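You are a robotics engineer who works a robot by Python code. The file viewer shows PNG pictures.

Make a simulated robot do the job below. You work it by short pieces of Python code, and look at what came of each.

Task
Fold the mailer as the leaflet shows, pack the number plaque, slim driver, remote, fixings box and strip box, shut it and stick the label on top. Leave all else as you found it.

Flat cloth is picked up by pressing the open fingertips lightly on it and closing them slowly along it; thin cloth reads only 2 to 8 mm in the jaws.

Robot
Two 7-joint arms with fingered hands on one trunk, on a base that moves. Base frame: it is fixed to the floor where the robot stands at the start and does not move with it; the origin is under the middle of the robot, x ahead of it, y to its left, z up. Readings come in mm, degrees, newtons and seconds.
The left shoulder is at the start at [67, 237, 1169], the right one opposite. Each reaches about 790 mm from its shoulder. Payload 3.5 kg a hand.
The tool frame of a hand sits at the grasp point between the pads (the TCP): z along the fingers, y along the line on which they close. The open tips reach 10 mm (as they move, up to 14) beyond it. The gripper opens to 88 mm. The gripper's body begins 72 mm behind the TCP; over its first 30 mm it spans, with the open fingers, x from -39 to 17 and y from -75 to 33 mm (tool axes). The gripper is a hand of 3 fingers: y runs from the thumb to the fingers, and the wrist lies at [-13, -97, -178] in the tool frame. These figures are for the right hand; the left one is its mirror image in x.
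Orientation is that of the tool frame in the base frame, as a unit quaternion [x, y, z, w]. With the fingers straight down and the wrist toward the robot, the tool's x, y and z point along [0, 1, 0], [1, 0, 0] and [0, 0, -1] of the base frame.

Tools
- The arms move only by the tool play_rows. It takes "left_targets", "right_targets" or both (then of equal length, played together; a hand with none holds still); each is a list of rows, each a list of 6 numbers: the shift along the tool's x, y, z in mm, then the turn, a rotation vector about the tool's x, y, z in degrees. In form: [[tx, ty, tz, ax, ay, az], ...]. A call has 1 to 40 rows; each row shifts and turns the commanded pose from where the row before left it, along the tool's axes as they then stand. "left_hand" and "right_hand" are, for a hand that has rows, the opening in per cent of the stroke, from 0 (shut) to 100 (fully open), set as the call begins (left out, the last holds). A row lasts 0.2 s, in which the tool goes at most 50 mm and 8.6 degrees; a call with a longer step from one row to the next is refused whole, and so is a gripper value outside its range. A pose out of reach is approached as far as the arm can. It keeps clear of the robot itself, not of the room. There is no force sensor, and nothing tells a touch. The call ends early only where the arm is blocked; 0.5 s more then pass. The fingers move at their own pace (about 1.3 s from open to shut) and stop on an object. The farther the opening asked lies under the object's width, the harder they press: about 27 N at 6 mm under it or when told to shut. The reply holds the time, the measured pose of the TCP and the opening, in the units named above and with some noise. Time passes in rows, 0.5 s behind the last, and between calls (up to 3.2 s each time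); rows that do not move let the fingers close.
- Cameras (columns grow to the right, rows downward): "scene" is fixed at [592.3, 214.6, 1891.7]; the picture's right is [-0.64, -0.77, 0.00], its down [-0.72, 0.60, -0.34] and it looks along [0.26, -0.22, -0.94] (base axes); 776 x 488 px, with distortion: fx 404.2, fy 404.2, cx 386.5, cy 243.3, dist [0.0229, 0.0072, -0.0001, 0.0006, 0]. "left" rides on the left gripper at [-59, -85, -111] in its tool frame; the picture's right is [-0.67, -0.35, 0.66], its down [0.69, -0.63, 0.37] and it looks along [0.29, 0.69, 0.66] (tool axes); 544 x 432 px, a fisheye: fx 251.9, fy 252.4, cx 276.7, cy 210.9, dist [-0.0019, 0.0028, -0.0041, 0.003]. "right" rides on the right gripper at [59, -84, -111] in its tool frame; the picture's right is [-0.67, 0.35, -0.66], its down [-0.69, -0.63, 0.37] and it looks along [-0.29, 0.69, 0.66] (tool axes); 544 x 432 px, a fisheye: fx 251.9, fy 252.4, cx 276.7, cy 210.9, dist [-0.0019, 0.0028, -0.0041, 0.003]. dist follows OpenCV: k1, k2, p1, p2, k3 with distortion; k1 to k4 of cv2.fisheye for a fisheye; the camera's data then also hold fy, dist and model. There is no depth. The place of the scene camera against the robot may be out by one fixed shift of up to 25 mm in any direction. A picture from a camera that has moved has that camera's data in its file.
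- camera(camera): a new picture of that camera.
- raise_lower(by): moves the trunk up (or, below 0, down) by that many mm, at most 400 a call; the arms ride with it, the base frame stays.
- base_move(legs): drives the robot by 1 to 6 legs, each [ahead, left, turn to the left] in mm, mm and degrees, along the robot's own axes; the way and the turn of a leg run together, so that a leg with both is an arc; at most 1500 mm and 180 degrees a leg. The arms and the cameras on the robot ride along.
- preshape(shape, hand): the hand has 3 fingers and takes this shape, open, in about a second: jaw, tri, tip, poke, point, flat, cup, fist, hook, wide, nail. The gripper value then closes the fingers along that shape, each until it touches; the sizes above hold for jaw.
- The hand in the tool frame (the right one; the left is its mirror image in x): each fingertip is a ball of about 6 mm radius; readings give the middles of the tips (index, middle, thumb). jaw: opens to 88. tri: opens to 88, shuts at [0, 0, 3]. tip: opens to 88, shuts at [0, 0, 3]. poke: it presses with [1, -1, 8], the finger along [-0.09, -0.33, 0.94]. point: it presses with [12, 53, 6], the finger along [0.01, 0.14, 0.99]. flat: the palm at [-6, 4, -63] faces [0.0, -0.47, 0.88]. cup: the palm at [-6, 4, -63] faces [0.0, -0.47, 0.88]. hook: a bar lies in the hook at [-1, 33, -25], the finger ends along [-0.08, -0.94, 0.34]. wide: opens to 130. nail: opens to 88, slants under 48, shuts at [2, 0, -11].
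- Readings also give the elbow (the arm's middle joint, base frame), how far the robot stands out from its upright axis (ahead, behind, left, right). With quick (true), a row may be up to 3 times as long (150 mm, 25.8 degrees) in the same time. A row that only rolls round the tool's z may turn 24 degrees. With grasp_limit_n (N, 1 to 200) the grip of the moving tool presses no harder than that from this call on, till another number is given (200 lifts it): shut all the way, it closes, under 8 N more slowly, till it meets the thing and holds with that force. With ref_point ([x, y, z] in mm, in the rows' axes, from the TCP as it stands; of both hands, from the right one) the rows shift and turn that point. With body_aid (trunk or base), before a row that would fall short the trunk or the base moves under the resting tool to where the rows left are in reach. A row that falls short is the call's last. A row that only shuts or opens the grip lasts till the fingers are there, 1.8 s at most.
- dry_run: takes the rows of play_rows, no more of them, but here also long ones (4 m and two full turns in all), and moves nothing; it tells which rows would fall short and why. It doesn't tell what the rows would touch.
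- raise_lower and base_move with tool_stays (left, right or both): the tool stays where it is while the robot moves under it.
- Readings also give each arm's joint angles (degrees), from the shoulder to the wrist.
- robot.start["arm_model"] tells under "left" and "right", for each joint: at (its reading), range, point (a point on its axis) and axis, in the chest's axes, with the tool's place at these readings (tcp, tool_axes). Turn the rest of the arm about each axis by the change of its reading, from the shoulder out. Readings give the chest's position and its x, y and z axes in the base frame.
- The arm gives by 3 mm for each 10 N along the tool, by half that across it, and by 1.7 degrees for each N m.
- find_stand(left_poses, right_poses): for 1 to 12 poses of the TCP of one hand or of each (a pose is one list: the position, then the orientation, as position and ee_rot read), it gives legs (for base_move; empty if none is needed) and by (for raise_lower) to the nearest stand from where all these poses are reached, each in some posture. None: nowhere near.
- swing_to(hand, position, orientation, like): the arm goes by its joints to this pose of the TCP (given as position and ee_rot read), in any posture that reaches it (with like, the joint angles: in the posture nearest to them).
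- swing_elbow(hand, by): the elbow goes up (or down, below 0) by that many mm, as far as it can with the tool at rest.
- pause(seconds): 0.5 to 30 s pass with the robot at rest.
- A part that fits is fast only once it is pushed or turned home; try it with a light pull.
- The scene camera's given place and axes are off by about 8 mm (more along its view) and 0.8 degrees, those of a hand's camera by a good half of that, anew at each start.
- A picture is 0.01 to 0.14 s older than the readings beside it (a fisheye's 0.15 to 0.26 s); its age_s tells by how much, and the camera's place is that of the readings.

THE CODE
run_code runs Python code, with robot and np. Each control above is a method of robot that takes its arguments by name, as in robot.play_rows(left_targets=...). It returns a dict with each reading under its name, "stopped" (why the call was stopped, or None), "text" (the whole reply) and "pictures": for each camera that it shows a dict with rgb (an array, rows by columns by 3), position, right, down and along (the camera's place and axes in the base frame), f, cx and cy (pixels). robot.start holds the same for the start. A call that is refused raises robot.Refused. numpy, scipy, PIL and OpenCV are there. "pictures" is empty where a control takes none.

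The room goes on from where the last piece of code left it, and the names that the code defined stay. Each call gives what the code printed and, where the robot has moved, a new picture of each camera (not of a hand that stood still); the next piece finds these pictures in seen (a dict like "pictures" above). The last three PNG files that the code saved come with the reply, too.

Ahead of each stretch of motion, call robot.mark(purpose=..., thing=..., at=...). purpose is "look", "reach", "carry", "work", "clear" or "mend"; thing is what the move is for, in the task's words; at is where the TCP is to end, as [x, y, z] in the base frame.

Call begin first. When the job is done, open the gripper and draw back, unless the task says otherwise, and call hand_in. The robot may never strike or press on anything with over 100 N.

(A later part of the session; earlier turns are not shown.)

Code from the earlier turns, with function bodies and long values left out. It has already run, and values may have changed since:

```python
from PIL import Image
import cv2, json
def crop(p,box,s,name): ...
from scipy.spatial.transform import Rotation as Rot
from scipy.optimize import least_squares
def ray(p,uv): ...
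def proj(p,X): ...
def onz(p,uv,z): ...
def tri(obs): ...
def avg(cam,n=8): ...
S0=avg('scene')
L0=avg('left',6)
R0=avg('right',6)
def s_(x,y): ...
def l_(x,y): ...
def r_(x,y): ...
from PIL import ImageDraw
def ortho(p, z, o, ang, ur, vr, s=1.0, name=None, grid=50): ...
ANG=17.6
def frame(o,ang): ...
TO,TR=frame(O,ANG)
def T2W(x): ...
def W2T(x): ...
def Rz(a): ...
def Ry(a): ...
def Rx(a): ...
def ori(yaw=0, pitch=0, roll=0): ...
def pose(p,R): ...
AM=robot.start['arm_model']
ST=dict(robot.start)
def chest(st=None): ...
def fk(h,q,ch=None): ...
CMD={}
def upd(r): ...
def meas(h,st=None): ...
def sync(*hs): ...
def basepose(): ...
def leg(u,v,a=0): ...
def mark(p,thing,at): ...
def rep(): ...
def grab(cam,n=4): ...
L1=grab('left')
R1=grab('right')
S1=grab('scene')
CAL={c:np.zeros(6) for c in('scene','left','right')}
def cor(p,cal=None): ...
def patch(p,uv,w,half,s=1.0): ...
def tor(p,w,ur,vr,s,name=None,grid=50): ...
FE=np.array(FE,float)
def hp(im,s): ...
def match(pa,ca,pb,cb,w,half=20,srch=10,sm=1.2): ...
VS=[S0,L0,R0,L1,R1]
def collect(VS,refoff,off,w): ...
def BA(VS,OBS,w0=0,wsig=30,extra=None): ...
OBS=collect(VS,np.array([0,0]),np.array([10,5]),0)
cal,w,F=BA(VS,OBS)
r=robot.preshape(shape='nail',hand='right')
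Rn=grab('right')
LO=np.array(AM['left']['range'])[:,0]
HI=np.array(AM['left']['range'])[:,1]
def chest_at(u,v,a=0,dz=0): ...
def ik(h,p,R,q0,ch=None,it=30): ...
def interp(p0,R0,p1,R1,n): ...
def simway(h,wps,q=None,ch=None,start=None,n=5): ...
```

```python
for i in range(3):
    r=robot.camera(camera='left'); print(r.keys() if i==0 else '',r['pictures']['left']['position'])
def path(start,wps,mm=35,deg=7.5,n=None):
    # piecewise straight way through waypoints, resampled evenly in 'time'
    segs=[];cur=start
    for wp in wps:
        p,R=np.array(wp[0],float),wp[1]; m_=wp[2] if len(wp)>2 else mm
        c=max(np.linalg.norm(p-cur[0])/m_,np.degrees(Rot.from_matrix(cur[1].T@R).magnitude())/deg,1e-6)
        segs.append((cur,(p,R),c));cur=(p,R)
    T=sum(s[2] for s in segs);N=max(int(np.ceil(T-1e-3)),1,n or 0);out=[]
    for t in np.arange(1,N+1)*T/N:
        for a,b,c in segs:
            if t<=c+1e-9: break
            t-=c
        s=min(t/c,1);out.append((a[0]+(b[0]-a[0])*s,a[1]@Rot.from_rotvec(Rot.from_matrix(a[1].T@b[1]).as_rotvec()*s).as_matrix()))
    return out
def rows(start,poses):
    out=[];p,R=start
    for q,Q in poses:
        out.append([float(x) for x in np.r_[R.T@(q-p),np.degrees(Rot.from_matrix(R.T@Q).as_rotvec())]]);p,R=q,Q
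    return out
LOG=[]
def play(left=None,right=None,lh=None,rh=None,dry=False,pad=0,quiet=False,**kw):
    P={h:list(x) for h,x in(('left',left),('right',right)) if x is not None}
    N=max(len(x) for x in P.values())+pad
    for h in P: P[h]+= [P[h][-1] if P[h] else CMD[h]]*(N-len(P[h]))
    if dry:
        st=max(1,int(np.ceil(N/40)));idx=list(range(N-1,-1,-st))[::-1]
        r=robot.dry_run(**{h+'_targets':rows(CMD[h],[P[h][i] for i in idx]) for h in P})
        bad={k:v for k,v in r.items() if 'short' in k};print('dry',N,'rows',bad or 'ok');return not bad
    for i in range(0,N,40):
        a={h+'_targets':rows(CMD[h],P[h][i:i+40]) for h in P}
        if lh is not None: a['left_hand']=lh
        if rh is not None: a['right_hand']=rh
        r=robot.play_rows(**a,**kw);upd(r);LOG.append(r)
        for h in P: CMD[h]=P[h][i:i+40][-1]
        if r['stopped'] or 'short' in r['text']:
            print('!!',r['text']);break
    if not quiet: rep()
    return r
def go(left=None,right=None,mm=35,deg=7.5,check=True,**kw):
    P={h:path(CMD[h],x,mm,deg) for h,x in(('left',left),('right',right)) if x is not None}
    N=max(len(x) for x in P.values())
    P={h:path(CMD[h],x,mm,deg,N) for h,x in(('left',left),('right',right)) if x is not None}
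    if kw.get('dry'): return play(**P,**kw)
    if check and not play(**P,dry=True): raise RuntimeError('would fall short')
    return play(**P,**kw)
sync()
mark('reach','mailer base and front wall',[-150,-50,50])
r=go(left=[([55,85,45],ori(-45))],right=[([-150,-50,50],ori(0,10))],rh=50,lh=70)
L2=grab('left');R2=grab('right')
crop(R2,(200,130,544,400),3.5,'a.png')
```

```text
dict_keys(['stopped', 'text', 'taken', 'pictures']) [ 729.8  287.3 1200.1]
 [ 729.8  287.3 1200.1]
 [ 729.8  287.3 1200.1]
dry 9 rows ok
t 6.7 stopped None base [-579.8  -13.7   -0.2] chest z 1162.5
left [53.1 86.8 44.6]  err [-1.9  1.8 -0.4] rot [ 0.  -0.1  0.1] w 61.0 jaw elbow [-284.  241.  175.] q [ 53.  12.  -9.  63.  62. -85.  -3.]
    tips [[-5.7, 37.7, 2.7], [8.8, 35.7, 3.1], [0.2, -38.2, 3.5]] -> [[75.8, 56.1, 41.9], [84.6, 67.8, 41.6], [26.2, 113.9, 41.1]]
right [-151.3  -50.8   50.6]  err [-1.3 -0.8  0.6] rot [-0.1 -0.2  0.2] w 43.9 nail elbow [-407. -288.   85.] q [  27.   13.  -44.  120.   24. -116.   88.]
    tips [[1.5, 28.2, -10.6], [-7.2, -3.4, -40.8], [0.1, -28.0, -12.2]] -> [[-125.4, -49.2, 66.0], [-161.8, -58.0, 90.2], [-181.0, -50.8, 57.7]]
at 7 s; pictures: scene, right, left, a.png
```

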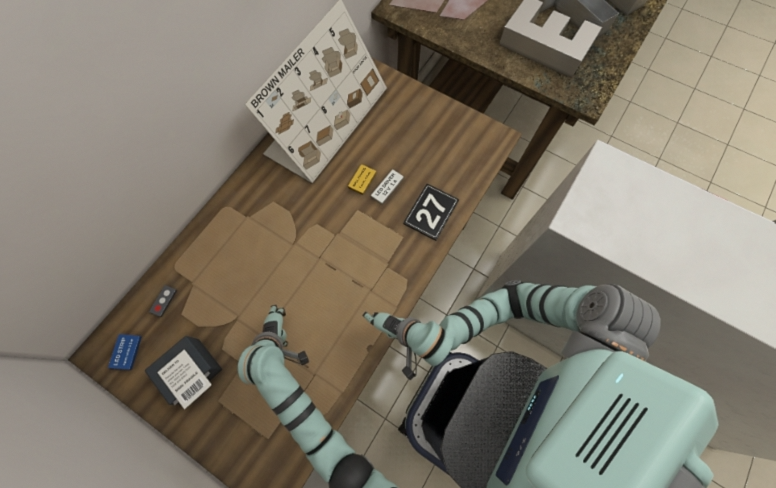

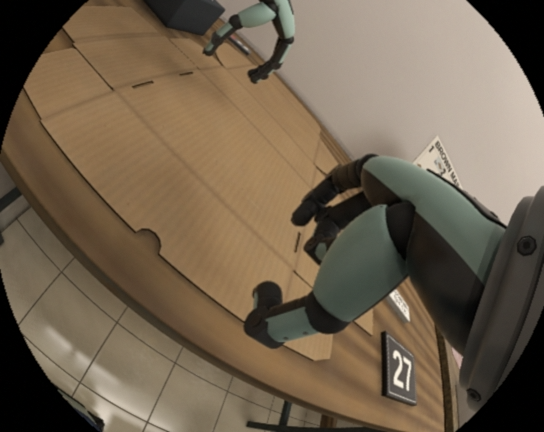

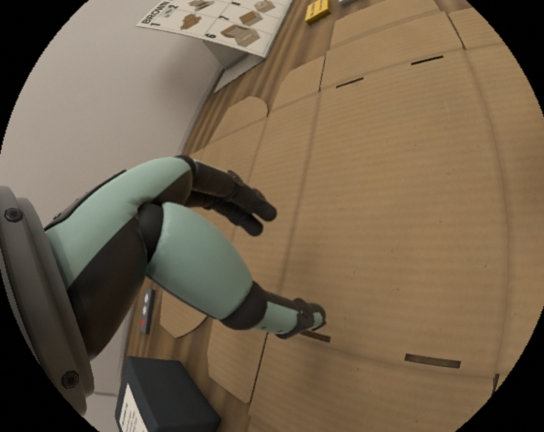

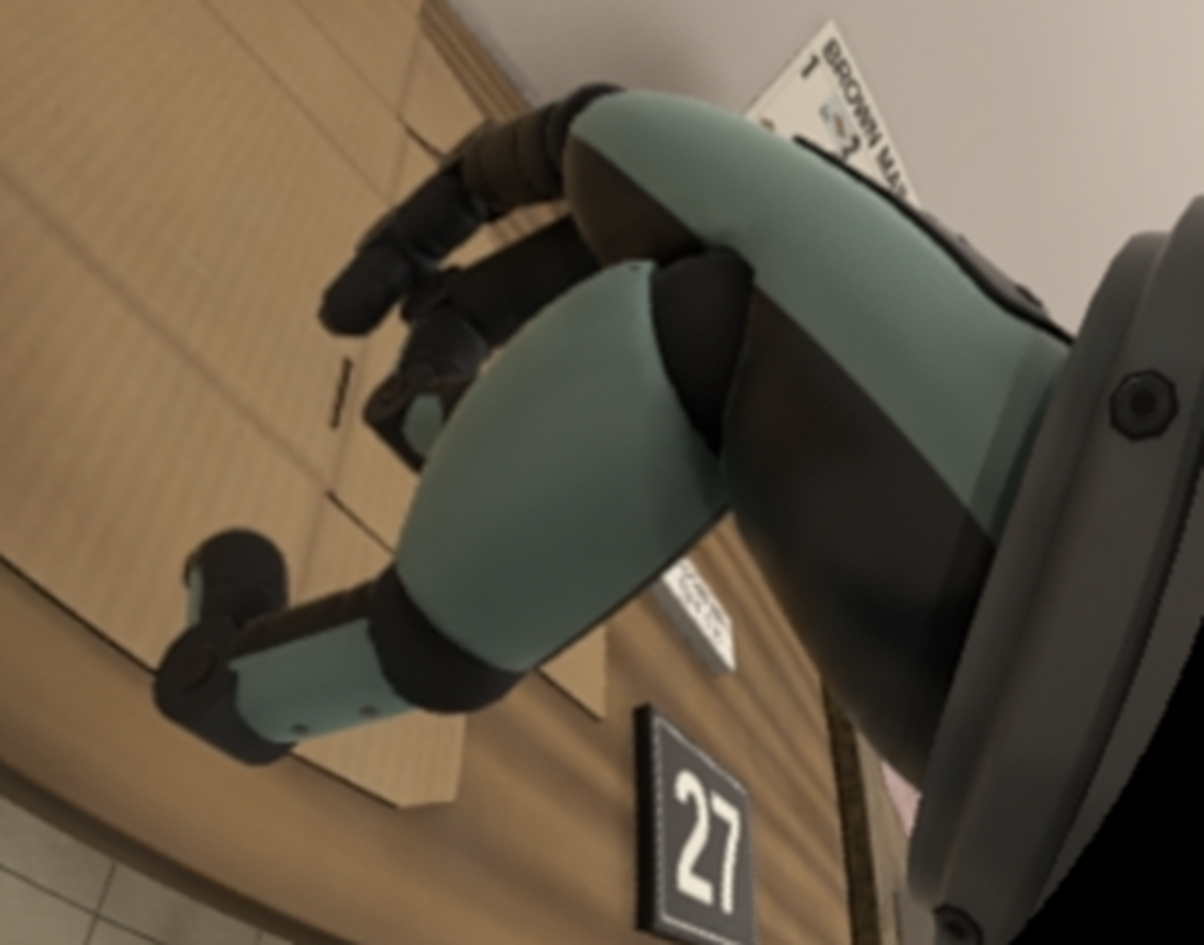

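```python
import inspect
def BA(VS,OBS,w0=0,wsig=30,pvs=.9):
    cams=['scene','left','right'];nv=len(VS)
    def un(x): return {c:x[6*i:6*i+6] for i,c in enumerate(cams)},x[18],x[19:19+2*len(FE)].reshape(-1,2),x[19+2*len(FE):].reshape(-1,6)
    by={}
    for vi,k,uv in OBS: by.setdefault(vi,[]).append((k,uv))
    def res(x,raw=False):
        cal,w,F,pv=un(x);out=[];rr={}
        for vi,o in by.items():
            p=VS[vi];c=dict(cal);c[p['cam']]=cal[p['cam']]+(pv[vi] if p['cam']!='scene' else 0)
            ks=[k for k,_ in o];e=proj(cor(p,c),T2W(np.c_[F[ks],np.full(len(ks),w)]))-np.array([u for _,u in o]);out.append(e.ravel()/0.3);rr[vi]=e
        if raw: return rr
        out+=[cal['scene']/[15,15,15,.6,.6,.6],cal['left']/[3,3,4,.35,.35,.35],cal['right']/[3,3,4,.35,.35,.35],[(w-w0)/wsig],(pv/[pvs,pvs,pvs,.1,.1,.1]).ravel(),((F-FE)/100).ravel()]
        return np.concatenate(out)
    x0=np.r_[CAL['scene'],CAL['left'],CAL['right'],w0,(FE+[10,4]).ravel(),np.zeros(6*nv)]
    s=least_squares(res,x0,loss='soft_l1');cal,w,F,pv=un(s.x)
    cov=np.linalg.inv(s.jac.T@s.jac);sd=np.sqrt(np.diag(cov))
    print('w',w.round(2),'+-',sd[18].round(2),'xy sd',sd[19:21].round(2));[print(c,cal[c].round(2)) for c in cams]
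    print({vi:(len(e),float(np.sqrt((e**2).mean()).round(2))) for vi,e in res(s.x,True).items()});print(pv.round(2))
    return cal,w,F
def collect(VS,ref,F,w,thr=.7):
    OBS=[]
    for k,f in enumerate(F):
        ps=cor(ref)
        for vi,p in enumerate(VS):
            if p is ref: OBS.append((vi,k,proj(ps,T2W([*f,w]))[0]));continue
            m=match(ps,f,cor(p),f,w,srch=8)
            if m is not None and m[1]>thr: OBS.append((vi,k,proj(cor(p),T2W([*m[0],w]))[0]))
    return OBS
VS=[S0,L0,R0,L1,R1,L2,R2]
for it in range(2):
    OBS=collect(VS,S0,F,w);cal,w,F=BA(VS,OBS,w0=-5);CAL.update(cal)
print(F.mean(0),F[[0,1,14,15,28]].round(1))
def tooluv(p,h,uv,x=0,st=None):
    P_,R_=meas(h,st);q=cor(p);o=(W2T(q['position'])-P_)@R_;d=ray(q,uv)@TR@R_
    return o+d*((x-o[0])/d[:,:1])
f=lambda x,y:(200+x/3.5-.5,130+y/3.5-.5)
print(tooluv(R2,'right',[f(238,572),f(205,680),f(190,565),f(158,690),f(430,640),f(355,300),f(470,190)]).round(1))
tor(cor(R2),w,(-220,150),(-200,330),2.5,'a.png');tor(cor(L2),w,(-120,300),(-220,260),2.5,'b.png')
```

```text
w -12.12 +- 3.18 xy sd [2.01 2.08]
scene [-10.38  -4.33   5.29  -0.17  -0.44  -0.24]
left [-2.45  1.89  5.97  0.19  0.21  0.2 ]
right [ 1.33 -0.25  4.07 -0.12  0.24 -0.11]
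{0: (29, 0.08), 1: (21, 0.25), 3: (24, 0.08), 6: (14, 0.18), 5: (14, 0.11), 4: (20, 0.11), 2: (12, 0.14)}
[[ 0.    0.   -0.    0.   -0.    0.  ]
 [ 0.11 -0.04  0.38 -0.04 -0.01  0.02]
 [ 0.35  0.13  0.14  0.03  0.01 -0.05]
 [-1.23  0.4  -0.8   0.06 -0.04 -0.01]
 [-0.37 -0.45 -1.58 -0.03 -0.07  0.07]
 [ 0.51 -0.19  0.47 -0.    0.08  0.  ]
 [ 0.12  0.26  1.59 -0.01  0.08 -0.02]]
w -12.01 +- 3.17 xy sd [2.01 2.07]
scene [-9.82 -4.63  5.49 -0.19 -0.47 -0.23]
left [-2.57  1.84  5.91  0.18  0.21  0.2 ]
right [ 1.25 -0.22  4.   -0.11  0.25 -0.09]
{0: (29, 0.08), 1: (21, 0.23), 3: (24, 0.09), 6: (16, 0.51), 5: (14, 0.1), 4: (20, 0.1), 2: (12, 0.13)}
[[-0.    0.   -0.   -0.    0.    0.  ]
 [ 0.07 -0.09  0.36 -0.05 -0.    0.01]
 [ 0.31  0.13  0.13  0.02  0.01 -0.05]
 [-1.16  0.45 -0.81  0.06 -0.05 -0.01]
 [-0.33 -0.48 -1.58 -0.03 -0.07  0.05]
 [ 0.54 -0.18  0.49  0.    0.08  0.01]
 [ 0.12  0.28  1.68 -0.    0.08 -0.01]]
[96.39391751  8.83064126] [[  62.8  132.6]
 [ -29.1  131.5]
 [  64.8 -115.2]
 [ -28.1 -115.3]
 [-148.     7. ]]
[[ -0.  -24.2 -12.4]
 [  0.  -42.4 -16.1]
 [  0.  -20.7   1.6]
 [  0.  -43.8  -6.2]
 [  0.  -39.7 -52.3]
 [  0.   36.5 -11.5]
 [  0.   55.9 -34.3]]
at 7 s; pictures: a.png, b.png
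```

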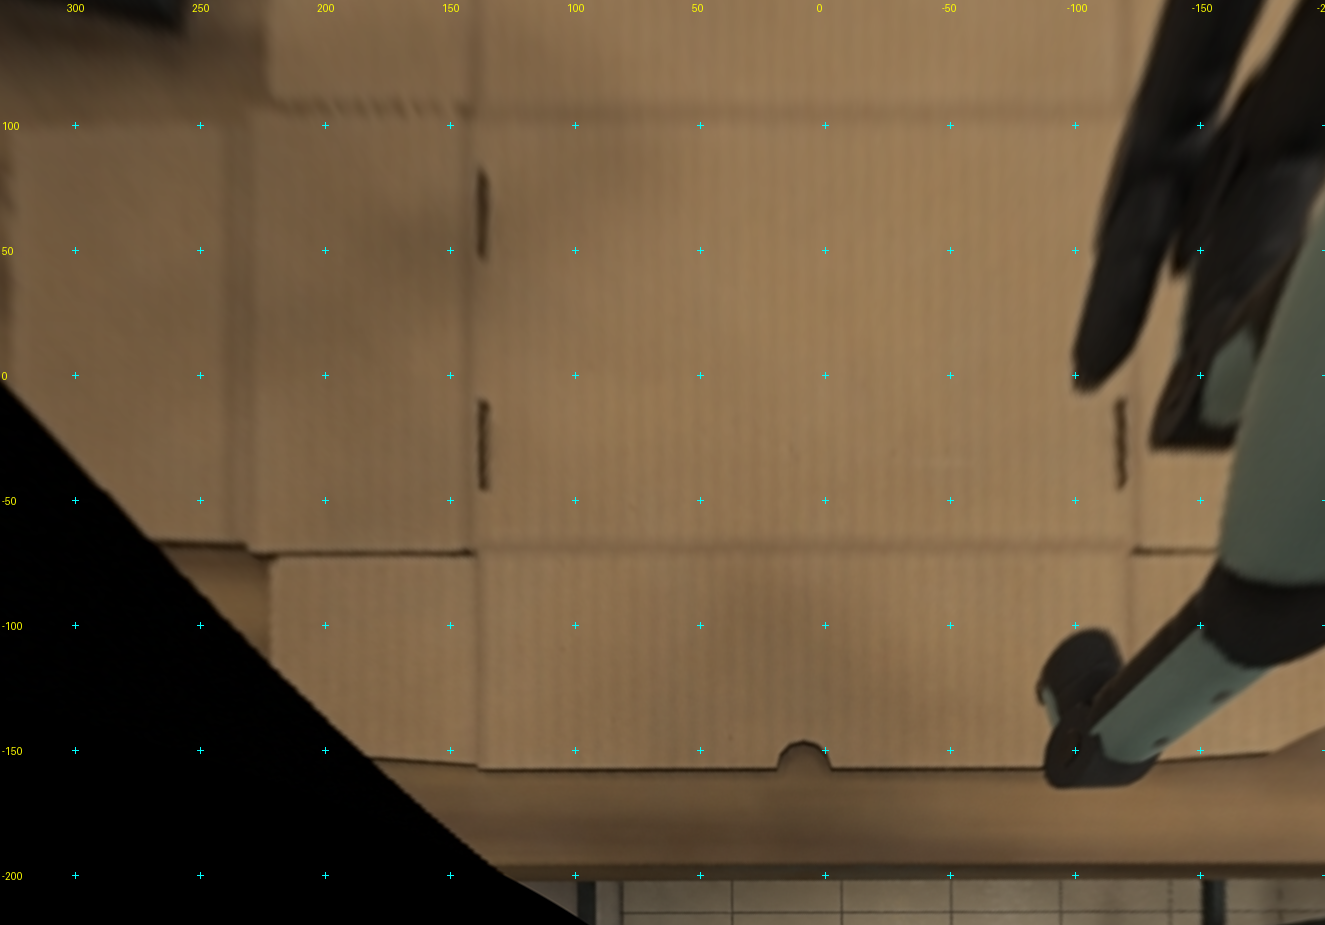

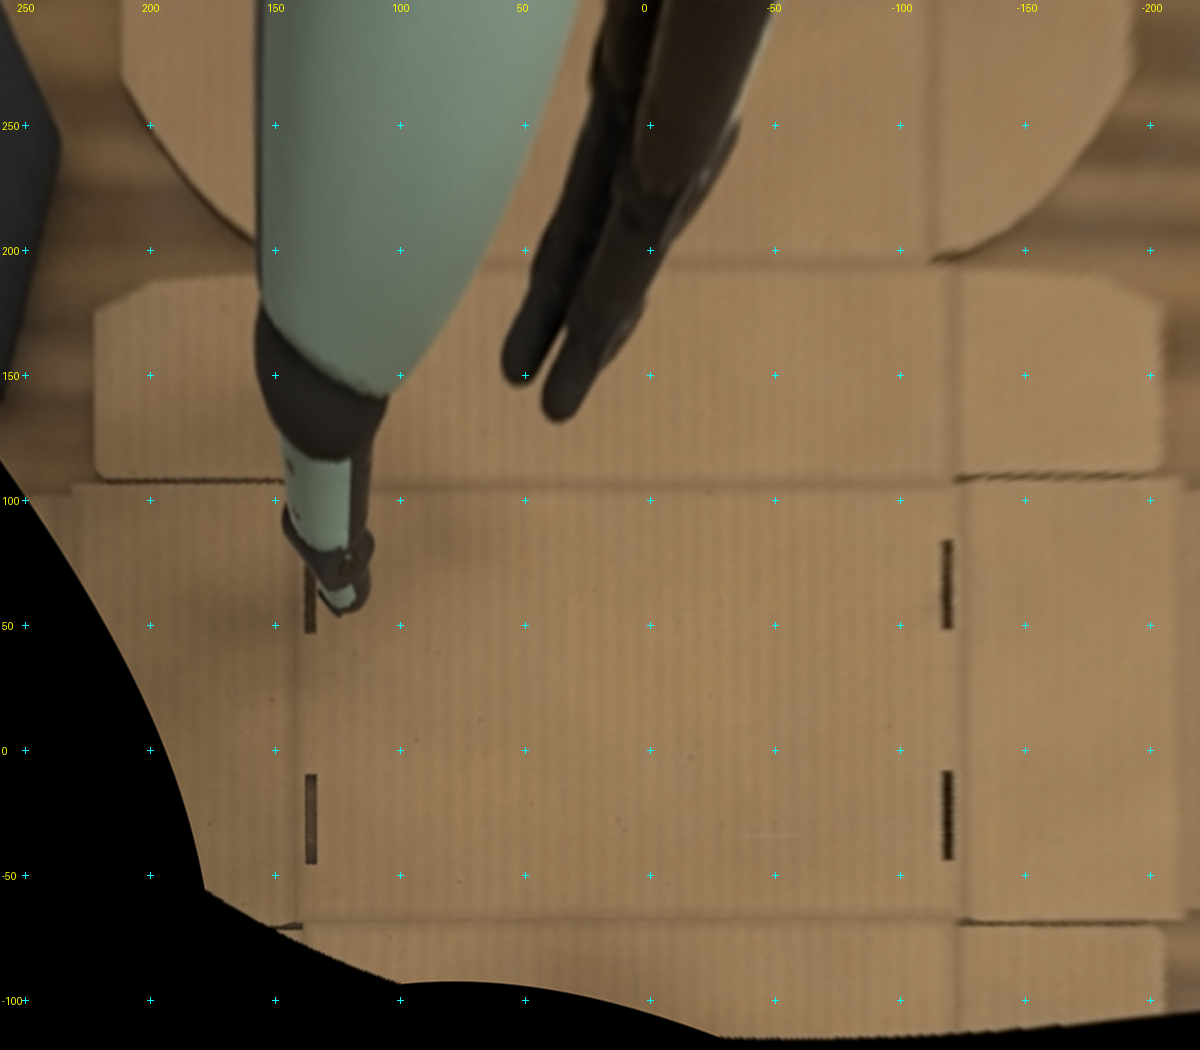

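```python
def tips(h,st=None):
    st=st or ST;p,R=meas(h,st);return p+np.array(st[h+'_fingertips'])@R.T
def overlay(p,box,s,name,st=None,lines=None,pts=None,tip=True,raw=False):
    q=p if raw else cor(p)
    im=Image.fromarray(p['rgb']).crop(box);im=im.resize((int(im.width*s),int(im.height*s)),Image.LANCZOS);d=ImageDraw.Draw(im)
    f=lambda X:(proj(q,T2W(X))+.5-np.array(box[:2]))*s
    if tip:
      for h in('left','right'):
        for t in tips(h,st):
            if (T2W(t)-q['position'])@q['along']<0: continue
            c=f(t)[0];r=6*q['f']/np.linalg.norm(T2W(t)-q['position'])*s;d.ellipse([c[0]-r,c[1]-r,c[0]+r,c[1]+r],outline=(255,0,0))
    for L in lines or []:
        L=np.array(L,float);L=np.concatenate([np.linspace(a,b,12) for a,b in zip(L[:-1],L[1:])])
        ok=((T2W(L)-q['position'])@q['along']>0)
        if ok.sum()>1: d.line([tuple(x) for x in f(L[ok])],fill=(0,255,255),width=1)
    for t in pts or []:
        c=f(t)[0];d.ellipse([c[0]-3,c[1]-3,c[0]+3,c[1]+3],outline=(255,255,0))
    if name: im.save(name)
    return im
ST2=dict(ST)
overlay(R2,(180,20,400,360),4,'a.png');overlay(L2,(180,150,360,350),5,'b.png');overlay(grab('scene'),(240,280,420,380),7,'c.png')
```

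```text
at 7 s; pictures: a.png, b.png, c.png
```

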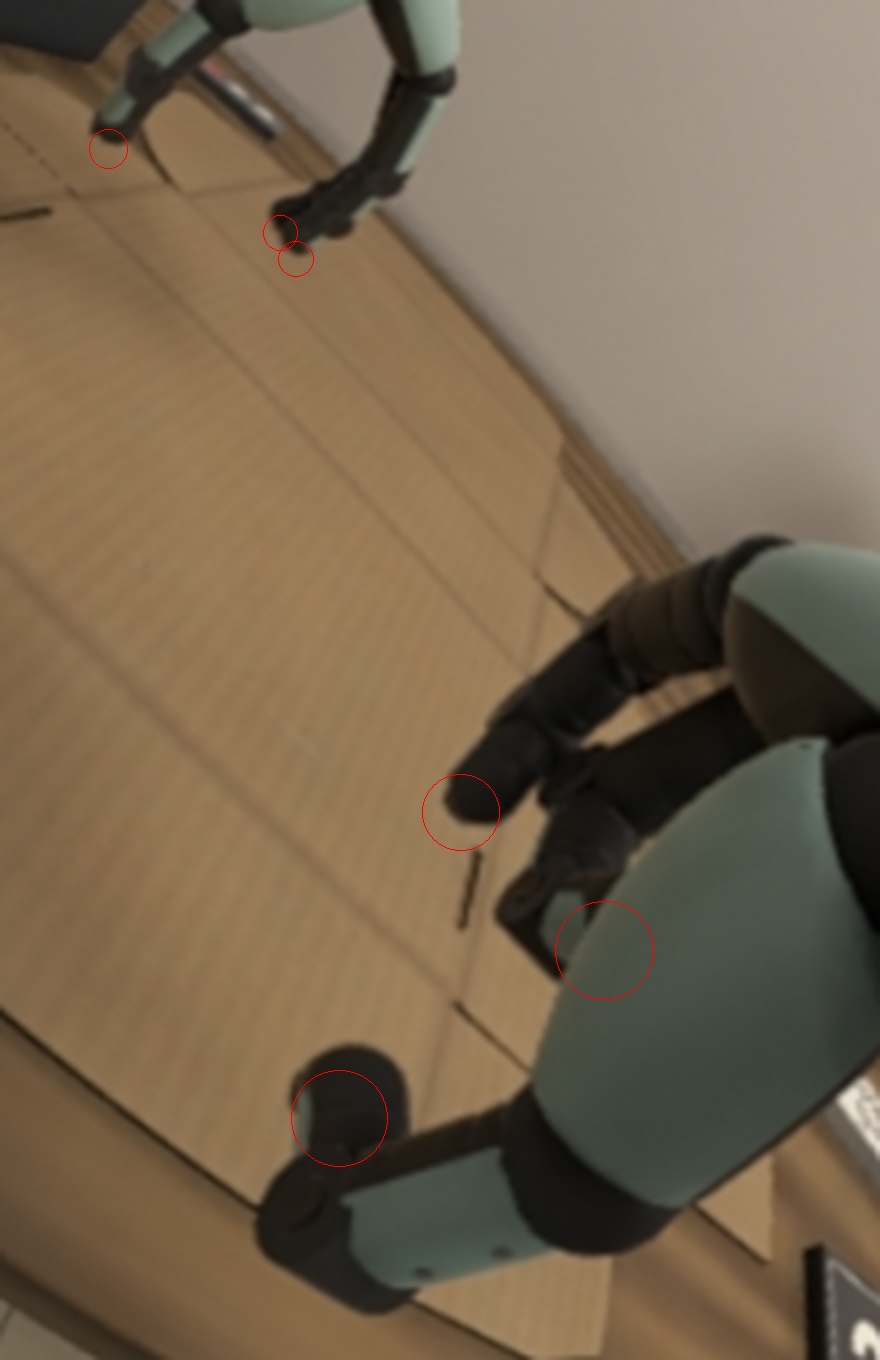

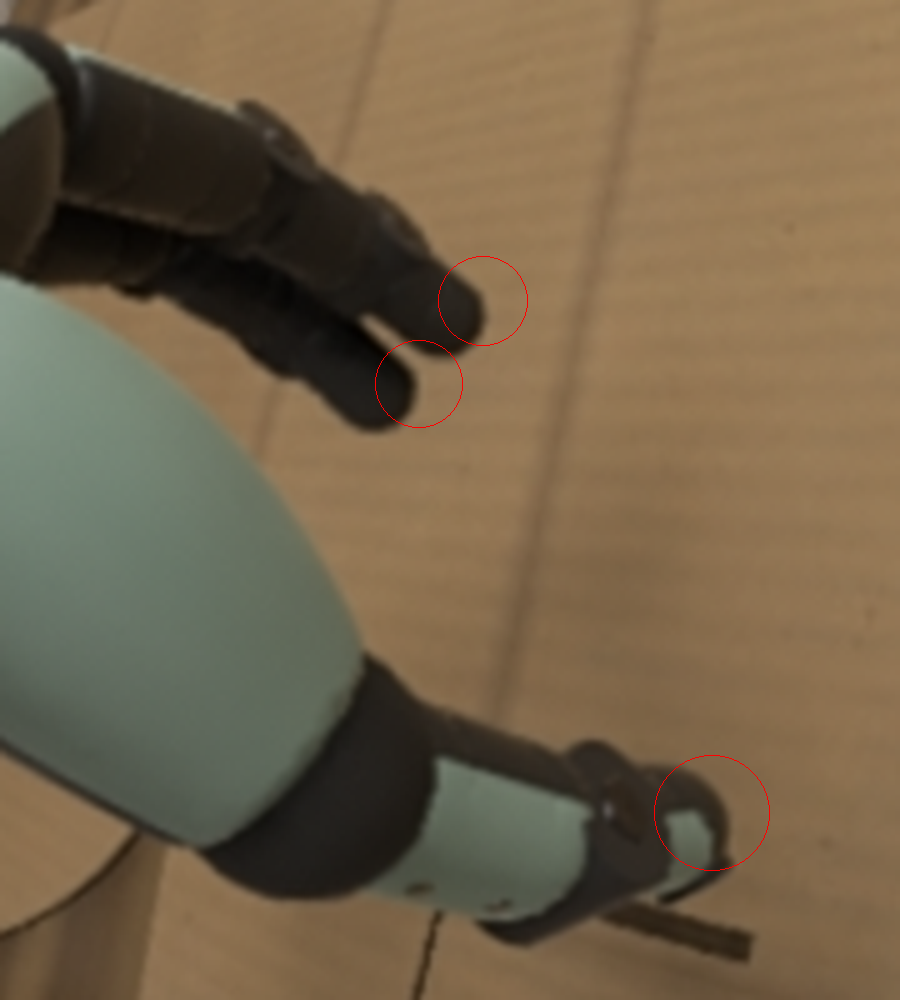

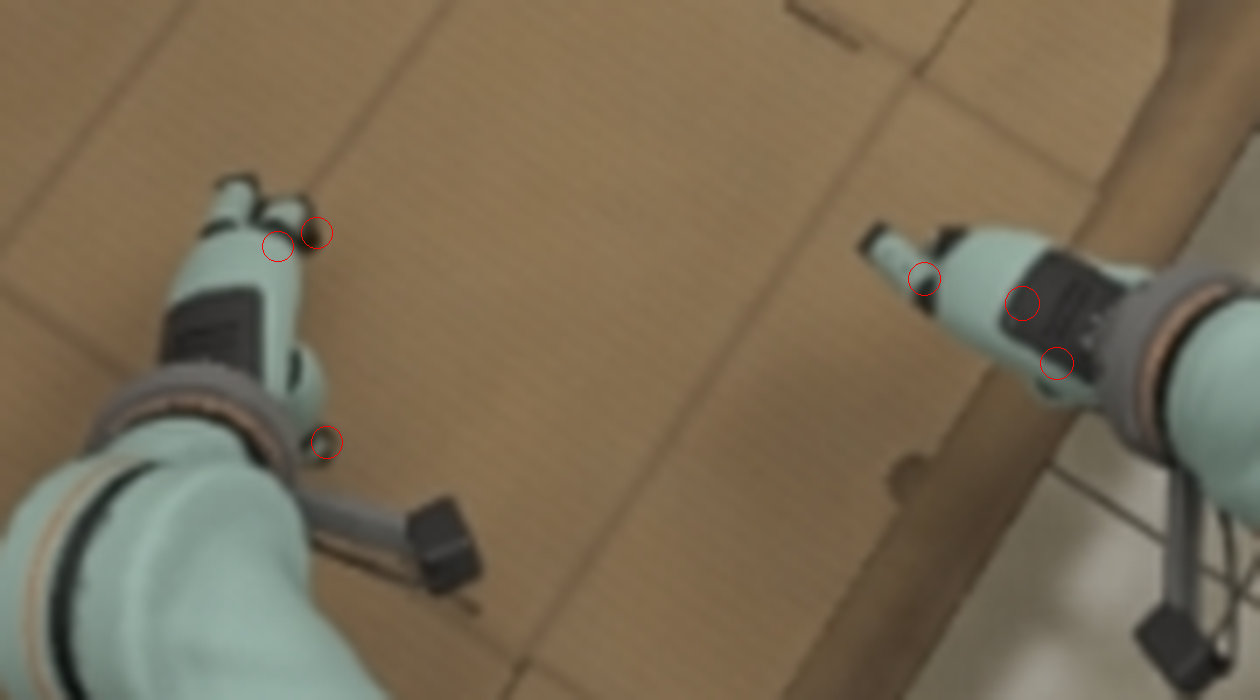

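```python
def dev(h):
    p,R=meas(h);return (p-CMD[h][0]).round(1),np.degrees(Rot.from_matrix(R@CMD[h][1].T).as_rotvec()).round(2)
mark('reach','mailer base (hold it down)',[55,85,-8])
r=go(left=[([55,85,3],ori(-45))],right=[([-146,-50,15],ori(0,5))],mm=20,quiet=True,check=False)
print(3,dev('left'),ST['left_fingertips'],ST['left_joint angles'])
z=3
while z>-14:
    z-=3
    r=go(left=[([55,85,z],ori(-45))],quiet=True,check=False)
    d=dev('left');print(z,d,ST['left_fingertips'],ST['left_joint angles'],ST['clock'])
    if np.linalg.norm(d[1])>0.7 or abs(ST['left_gripper_width']-61)>1.5: break
rep()
overlay(grab('right'),(180,20,400,360),4,'a.png');overlay(grab('left'),(180,150,360,350),5,'b.png')
```

```text
3 (array([-0.1,  1.2,  0.1]), array([ 0.03, -0.11,  0.07])) [[-5.7, 37.7, 2.7], [8.8, 35.7, 3.1], [0.2, -38.2, 3.5]] [52.8, 12.6, -12.4, 56.4, 61.1, -75.7, -8.6]
0 (array([-0.5,  0.2,  0.4]), array([ 0.03, -0.11,  0.07])) [[-5.7, 37.7, 2.7], [8.8, 35.7, 3.1], [0.2, -38.2, 3.5]] [52.7, 12.5, -12.4, 56.0, 61.0, -75.2, -9.1] 8.4
-3 (array([-1.1,  2.4,  2. ]), array([ 0.03, -0.11,  0.07])) [[-5.7, 37.7, 2.7], [8.8, 35.7, 3.1], [0.2, -38.2, 3.5]] [52.6, 12.4, -12.4, 55.6, 60.9, -74.7, -9.5] 8.9
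-6 (array([1.2, 2.2, 0.5]), array([ 0.03, -0.11,  0.07])) [[-5.7, 37.7, 2.7], [8.8, 35.7, 3.1], [0.2, -38.2, 3.5]] [52.7, 12.3, -12.5, 54.8, 60.8, -74.0, -10.1] 9.4
-9 (array([-0.4,  0.6,  2.3]), array([-0.06, -0.25,  0.07])) [[-5.7, 37.7, 2.7], [8.8, 35.7, 3.1], [0.2, -38.2, 3.5]] [52.6, 12.2, -12.5, 54.5, 60.7, -73.5, -10.5] 9.8
-12 (array([-0.5,  0.5,  4.9]), array([-0.17, -0.28,  0.07])) [[-5.7, 37.7, 2.7], [8.8, 35.7, 3.1], [0.3, -37.5, 2.2]] [52.7, 12.2, -12.5, 54.1, 60.7, -73.0, -11.0] 10.3
-15 (array([ 0.5, -0.5,  7.5]), array([-0.11, -0.5 ,  0.07])) [[-5.7, 37.7, 2.7], [8.8, 35.7, 3.1], [-0.1, -38.9, 2.2]] [53.1, 12.0, -12.5, 53.2, 60.5, -72.4, -11.5] 10.9
t 10.9 stopped None base [-579.8  -13.7   -0.2] chest z 1163.9
left [55.5 84.5 -7.5]  err [ 0.5 -0.5  7.5] rot [-0.1 -0.5  0.1] w 60.1 jaw elbow [-286.  239.  177.] q [ 53.  12. -12.  53.  60. -72. -12.]
    tips [[-5.7, 37.7, 2.7], [8.8, 35.7, 3.1], [-0.1, -38.9, 2.2]] -> [[78.2, 53.8, -9.9], [87.1, 65.5, -10.3], [27.9, 111.9, -10.0]]
right [-149.   -51.    17.5]  err [-3.  -1.   2.5] rot [-0.2  0.   0.1] w 43.9 nail elbow [-407. -288.   84.] q [  27.   13.  -43.  114.   26. -112.   87.]
    tips [[1.5, 28.2, -10.6], [-7.2, -3.4, -40.8], [0.1, -28.0, -12.2]] -> [[-121.8, -49.4, 30.5], [-155.9, -58.1, 57.9], [-178.0, -51.0, 27.2]]
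at 11 s; pictures: scene, right, left, a.png, b.png
```

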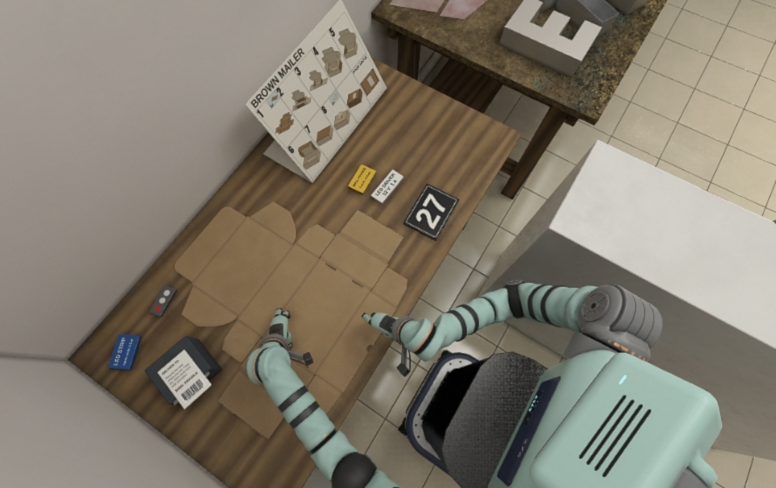

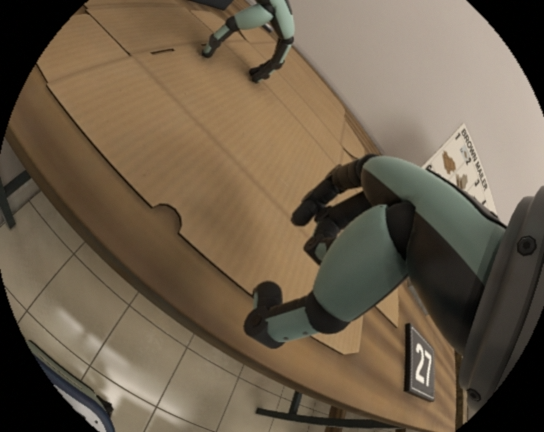

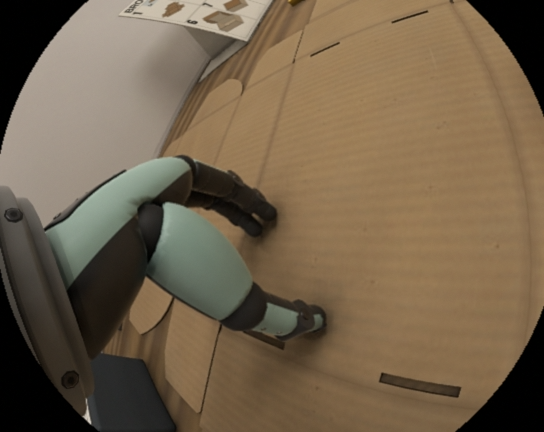

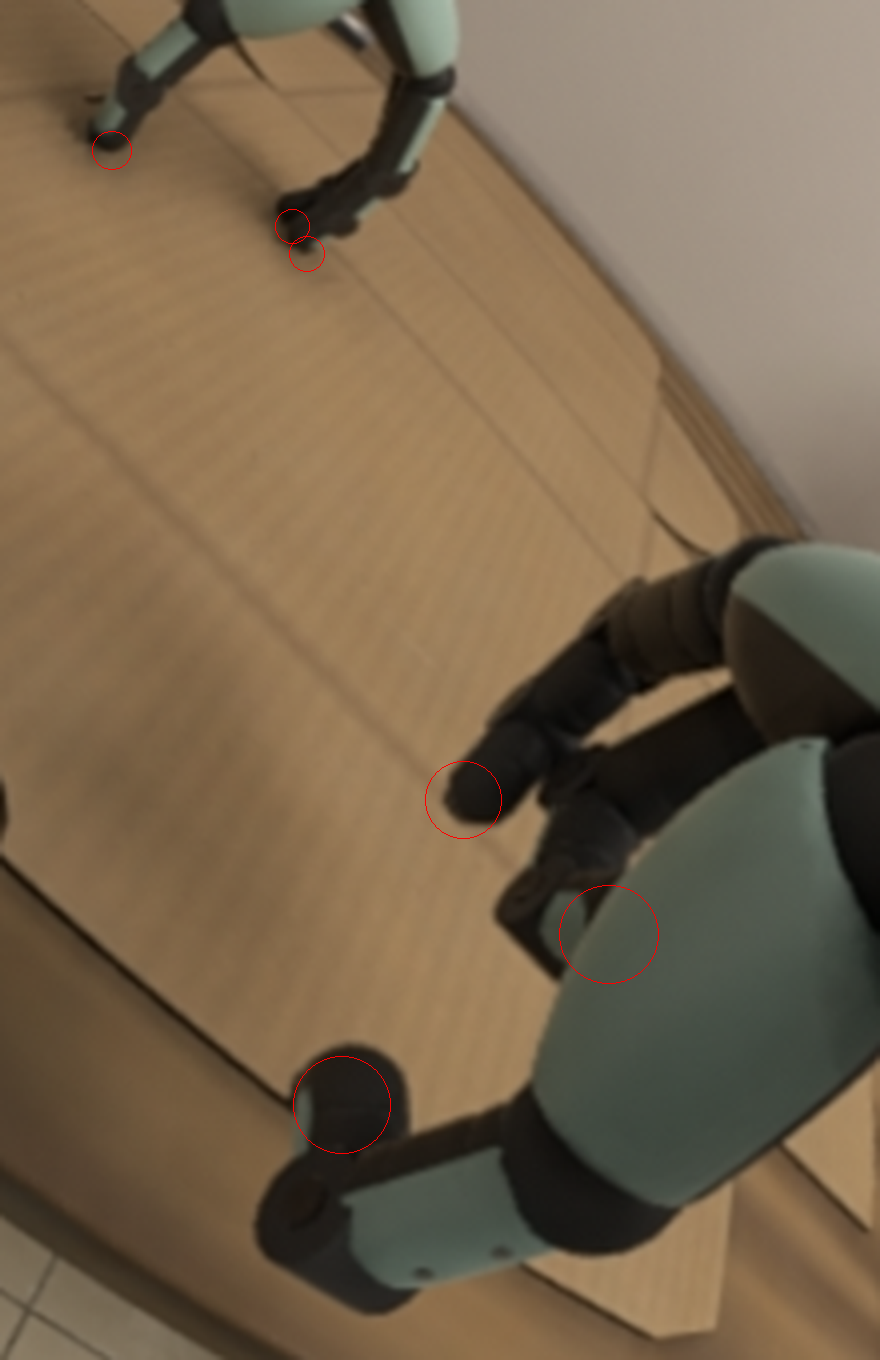

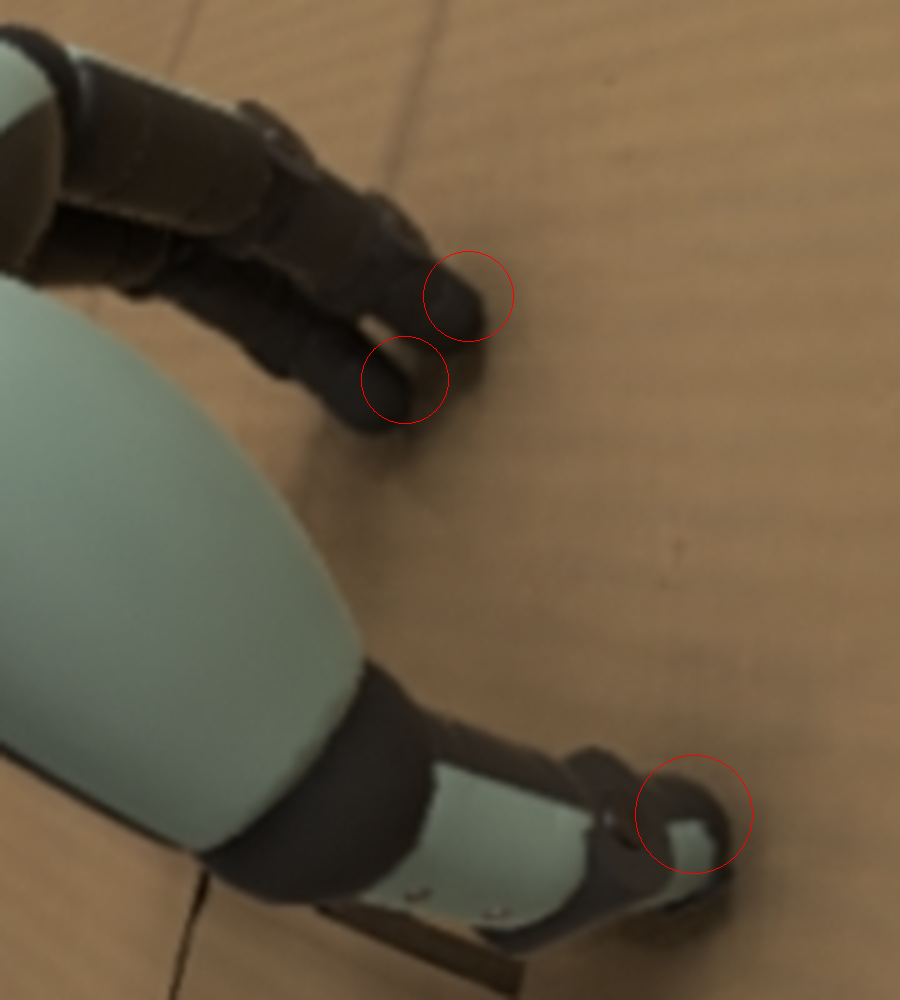

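```python
def campose(p):
    B=np.stack([p['right'],p['down'],p['along']],1);u,_,vt=np.linalg.svd(B);return W2T(p['position']),TR.T@(u@vt)
for r in LOG:
    for h in('left','right'):
        if h in r['pictures']:
            P_,R_=meas(h,r);c,B=campose(r['pictures'][h]);print(h,P_.round(1),c.round(1),((c-P_)@R_).round(1))
for h in('left','right'):
    P_,R_=meas(h);c,B=campose(robot.camera(camera=h)['pictures'][h]);print('now',h,P_.round(1),c.round(1),((c-P_)@R_).round(1))
    c,B=campose(seen[h]);print('seen',c.round(1))
print([meas('right',r)[0].round(1).tolist() for r in LOG[1:]])
print(robot.dry_run(right_targets=[[0,0,0,0,0,0]])['text'], T2W(tips('right')).round(1))
L3=grab('left');R3=grab('right');VS+=[L3,R3]
OBS=collect(VS,S0,F,w);cal,w,F=BA(VS,OBS,w0=-15.5,wsig=.7,pvs=.6);CAL.update(cal)
print(F[[0,1,14,15,28]].round(1))
```

```text
now left [55.5 84.5 -7.5] [-47.1 103.5 101.4] [ -58.5  -85.3 -109.8]
seen [-47.1 103.5 101.4]
now right [-149.   -51.    17.5] [-243.7    9.7  119.9] [  60.6  -85.3 -110.4]
seen [-243.7    9.7  119.9]
[[-148.0, -50.8, 16.1], [-147.9, -50.8, 16.3], [-147.9, -50.9, 16.3], [-147.9, -50.9, 16.3], [-148.1, -50.8, 16.4], [-148.6, -51.1, 17.4], [-149.0, -51.0, 17.5]]
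every row is in reach
right fingertips at the last pose, as now bent (base frame): [[760.0, 152.0, 830.0], [731.0, 134.0, 857.0], [707.0, 134.0, 827.0]] [[758.8 151.1 830.5]
 [729.  132.5 857.9]
 [705.8 132.6 827.2]]
w -15.33 +- 0.71 xy sd [1.41 1.65]
scene [-11.57  -6.21   8.81  -0.29  -0.42  -0.27]
left [-1.18  2.48  8.9   0.15  0.23  0.18]
right [-0.66  0.31  8.03 -0.07  0.24 -0.09]
{0: (29, 0.09), 1: (21, 0.22), 3: (24, 0.11), 6: (15, 0.52), 5: (14, 0.1), 8: (9, 0.2), 4: (20, 0.12), 7: (11, 0.15), 2: (12, 0.14)}
[[ 0.   -0.   -0.   -0.   -0.    0.  ]
 [ 0.05 -0.16  0.23 -0.03  0.01  0.01]
 [ 0.13 -0.    0.03  0.04 -0.01 -0.06]
 [-0.78  0.18 -0.79  0.07 -0.05  0.01]
 [-0.15 -0.18 -1.99 -0.02 -0.11  0.05]
 [ 0.46  0.19  0.46  0.01  0.1   0.03]
 [ 0.11  0.84  0.11 -0.02  0.06 -0.04]
 [ 0.02 -0.12 -0.02 -0.02 -0.02 -0.04]
 [-0.12 -0.35  1.01  0.    0.05  0.04]]
[[  63.7  132.6]
 [ -28.6  131.3]
 [  66.1 -115.1]
 [ -27.5 -115.1]
 [-146.5    6.9]]
at 11 s; pictures: scene
```

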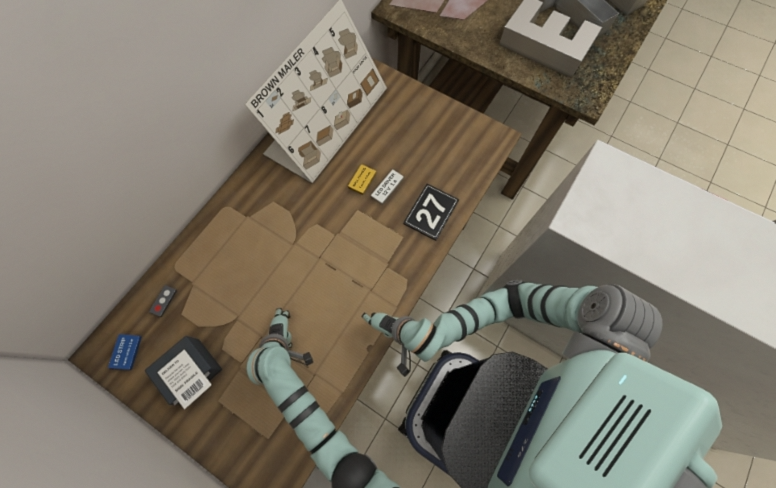

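```python
oldc={h:(T2W(CMD[h][0]),TR@CMD[h][1]) for h in CMD}
Fw=T2W(np.c_[F,np.full(len(F),w)])
O=T2W([18.4,8.4,-17.3]);ANG=18.05;TO,TR=frame(O,ANG)
for h in CMD: CMD[h]=(W2T(oldc[h][0]),TR.T@oldc[h][1])
F=W2T(Fw)[:,:2];WT=2.0
print(F[[0,1,14,15,28,13,27]].round(1))
CAMOFF={'left':np.array([-59,-84.5,-111.]),'right':np.array([59,-84.5,-111.])}
def true(h):
    p=robot.camera(camera=h)['pictures'][h];c,B=campose(p);R=meas(h)[1];return c-R@CAMOFF[h],R
for h in CMD: print(h,true(h)[0].round(1),CMD[h][0].round(1))
tor(cor(R3),WT,(-230,100),(-200,320),2.5,'a.png');tor(cor(L1),WT,(-200,430),(-330,330),2,'b.png')
def at(pt,R,off): return (np.array(pt,float)-R@np.array(off,float),R)
TH=np.array(ST['right_fingertips'][2]);Rf=ori(0,5)
mark('reach','mailer front wall edge',[-160,-55,-5])
pl=CMD['left'][0]+[0,0,2.5]
r=go(left=[(pl,CMD['left'][1])],right=[at([-188,-55,9],Rf,TH)],mm=15,quiet=True,check=False)
d0=dev('right')[1];z=9
print(z,dev('right'),ST['right_fingertips'],true('right')[0]+Rf@TH)
while z>1:
    z-=2
    r=go(right=[at([-188,-55,z],Rf,TH)],quiet=True,check=False)
    d=dev('right');print(z,d,ST['right_fingertips'],true('right')[0]+Rf@TH)
    if np.linalg.norm(d[1]-d0)>0.15 or np.abs(np.array(ST['right_fingertips'][2])-TH).max()>.5: break
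rep()
overlay(grab('right'),(150,150,400,400),4.5,'c.png')
```

```text
[[  46.3  123.9]
 [ -46.   123.3]
 [  46.7 -123.9]
 [ -46.9 -123.2]
 [-164.9   -0.2]
 [ 409.6  109. ]
 [ 407.6 -109.9]]
left [37.5 76.7  8.6] [37.2 76.3  2.3]
right [-168.6  -56.5   34.2] [-164.9  -57.1   32.3]
9 (array([-0.3, -1.6,  2.1]), array([-0.31, -0.04,  0.1 ])) [[1.5, 28.2, -10.6], [-7.2, -3.4, -40.8], [0.1, -28.0, -12.2]] [-189.03173819  -56.39086076   10.58876064]
7 (array([-2.1,  0.5,  4. ]), array([-0.31, -0.04,  0.1 ])) [[1.5, 28.2, -10.6], [-7.2, -3.4, -40.8], [0.1, -28.0, -12.2]] [-189.77413029  -54.15058088   10.38876064]
5 (array([-2.1, -0.5,  3. ]), array([-0.31, -0.04,  0.1 ])) [[1.5, 28.2, -10.6], [-7.2, -3.4, -40.8], [0.1, -28.0, -12.2]] [-189.07547047  -54.58861564    7.68876064]
3 (array([-1.7, -2.1,  3.4]), array([-0.31, -0.04,  0.1 ])) [[1.5, 28.2, -10.6], [-7.2, -3.4, -40.8], [0.1, -28.0, -12.2]] [-189.70153793  -55.54152673    4.18876064]
1 (array([-2.,  0.,  4.]), array([-0.38,  0.05,  0.1 ])) [[1.5, 28.2, -10.6], [-7.2, -3.4, -40.8], [0.1, -28.0, -12.2]] [-189.74928525  -54.97117048    3.30684093]
t 14.8 stopped None base [-598.3  -17.4   -0.7] chest z 1163.6
left [37.2 78.4 10.7]  err [0.  2.  5.9] rot [-0.  -0.4  0.1] w 61.3 jaw elbow [-299.  234.  190.] q [ 53.  12. -12.  54.  61. -73. -11.]
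    tips [[-5.1, 33.7, 3.4], [8.8, 39.0, 2.9], [0.2, -37.1, 2.8]] -> [[57.3, 50.8, 7.4], [70.9, 56.8, 8.0], [11.3, 104.9, 7.7]]
right [-161.   -55.1   -4.7]  err [-2.  0.  4.] rot [-0.4  0.1  0.1] w 43.9 nail elbow [-425. -305.  108.] q [  27.   15.  -47.  107.   22. -102.   88.]
    tips [[1.5, 28.2, -10.6], [-7.2, -3.4, -40.8], [0.1, -28.0, -12.2]] -> [[-133.8, -53.5, 8.3], [-167.9, -62.0, 35.7], [-189.9, -55.0, 5.0]]
at 15 s; pictures: scene, right, a.png, b.png, c.png
```

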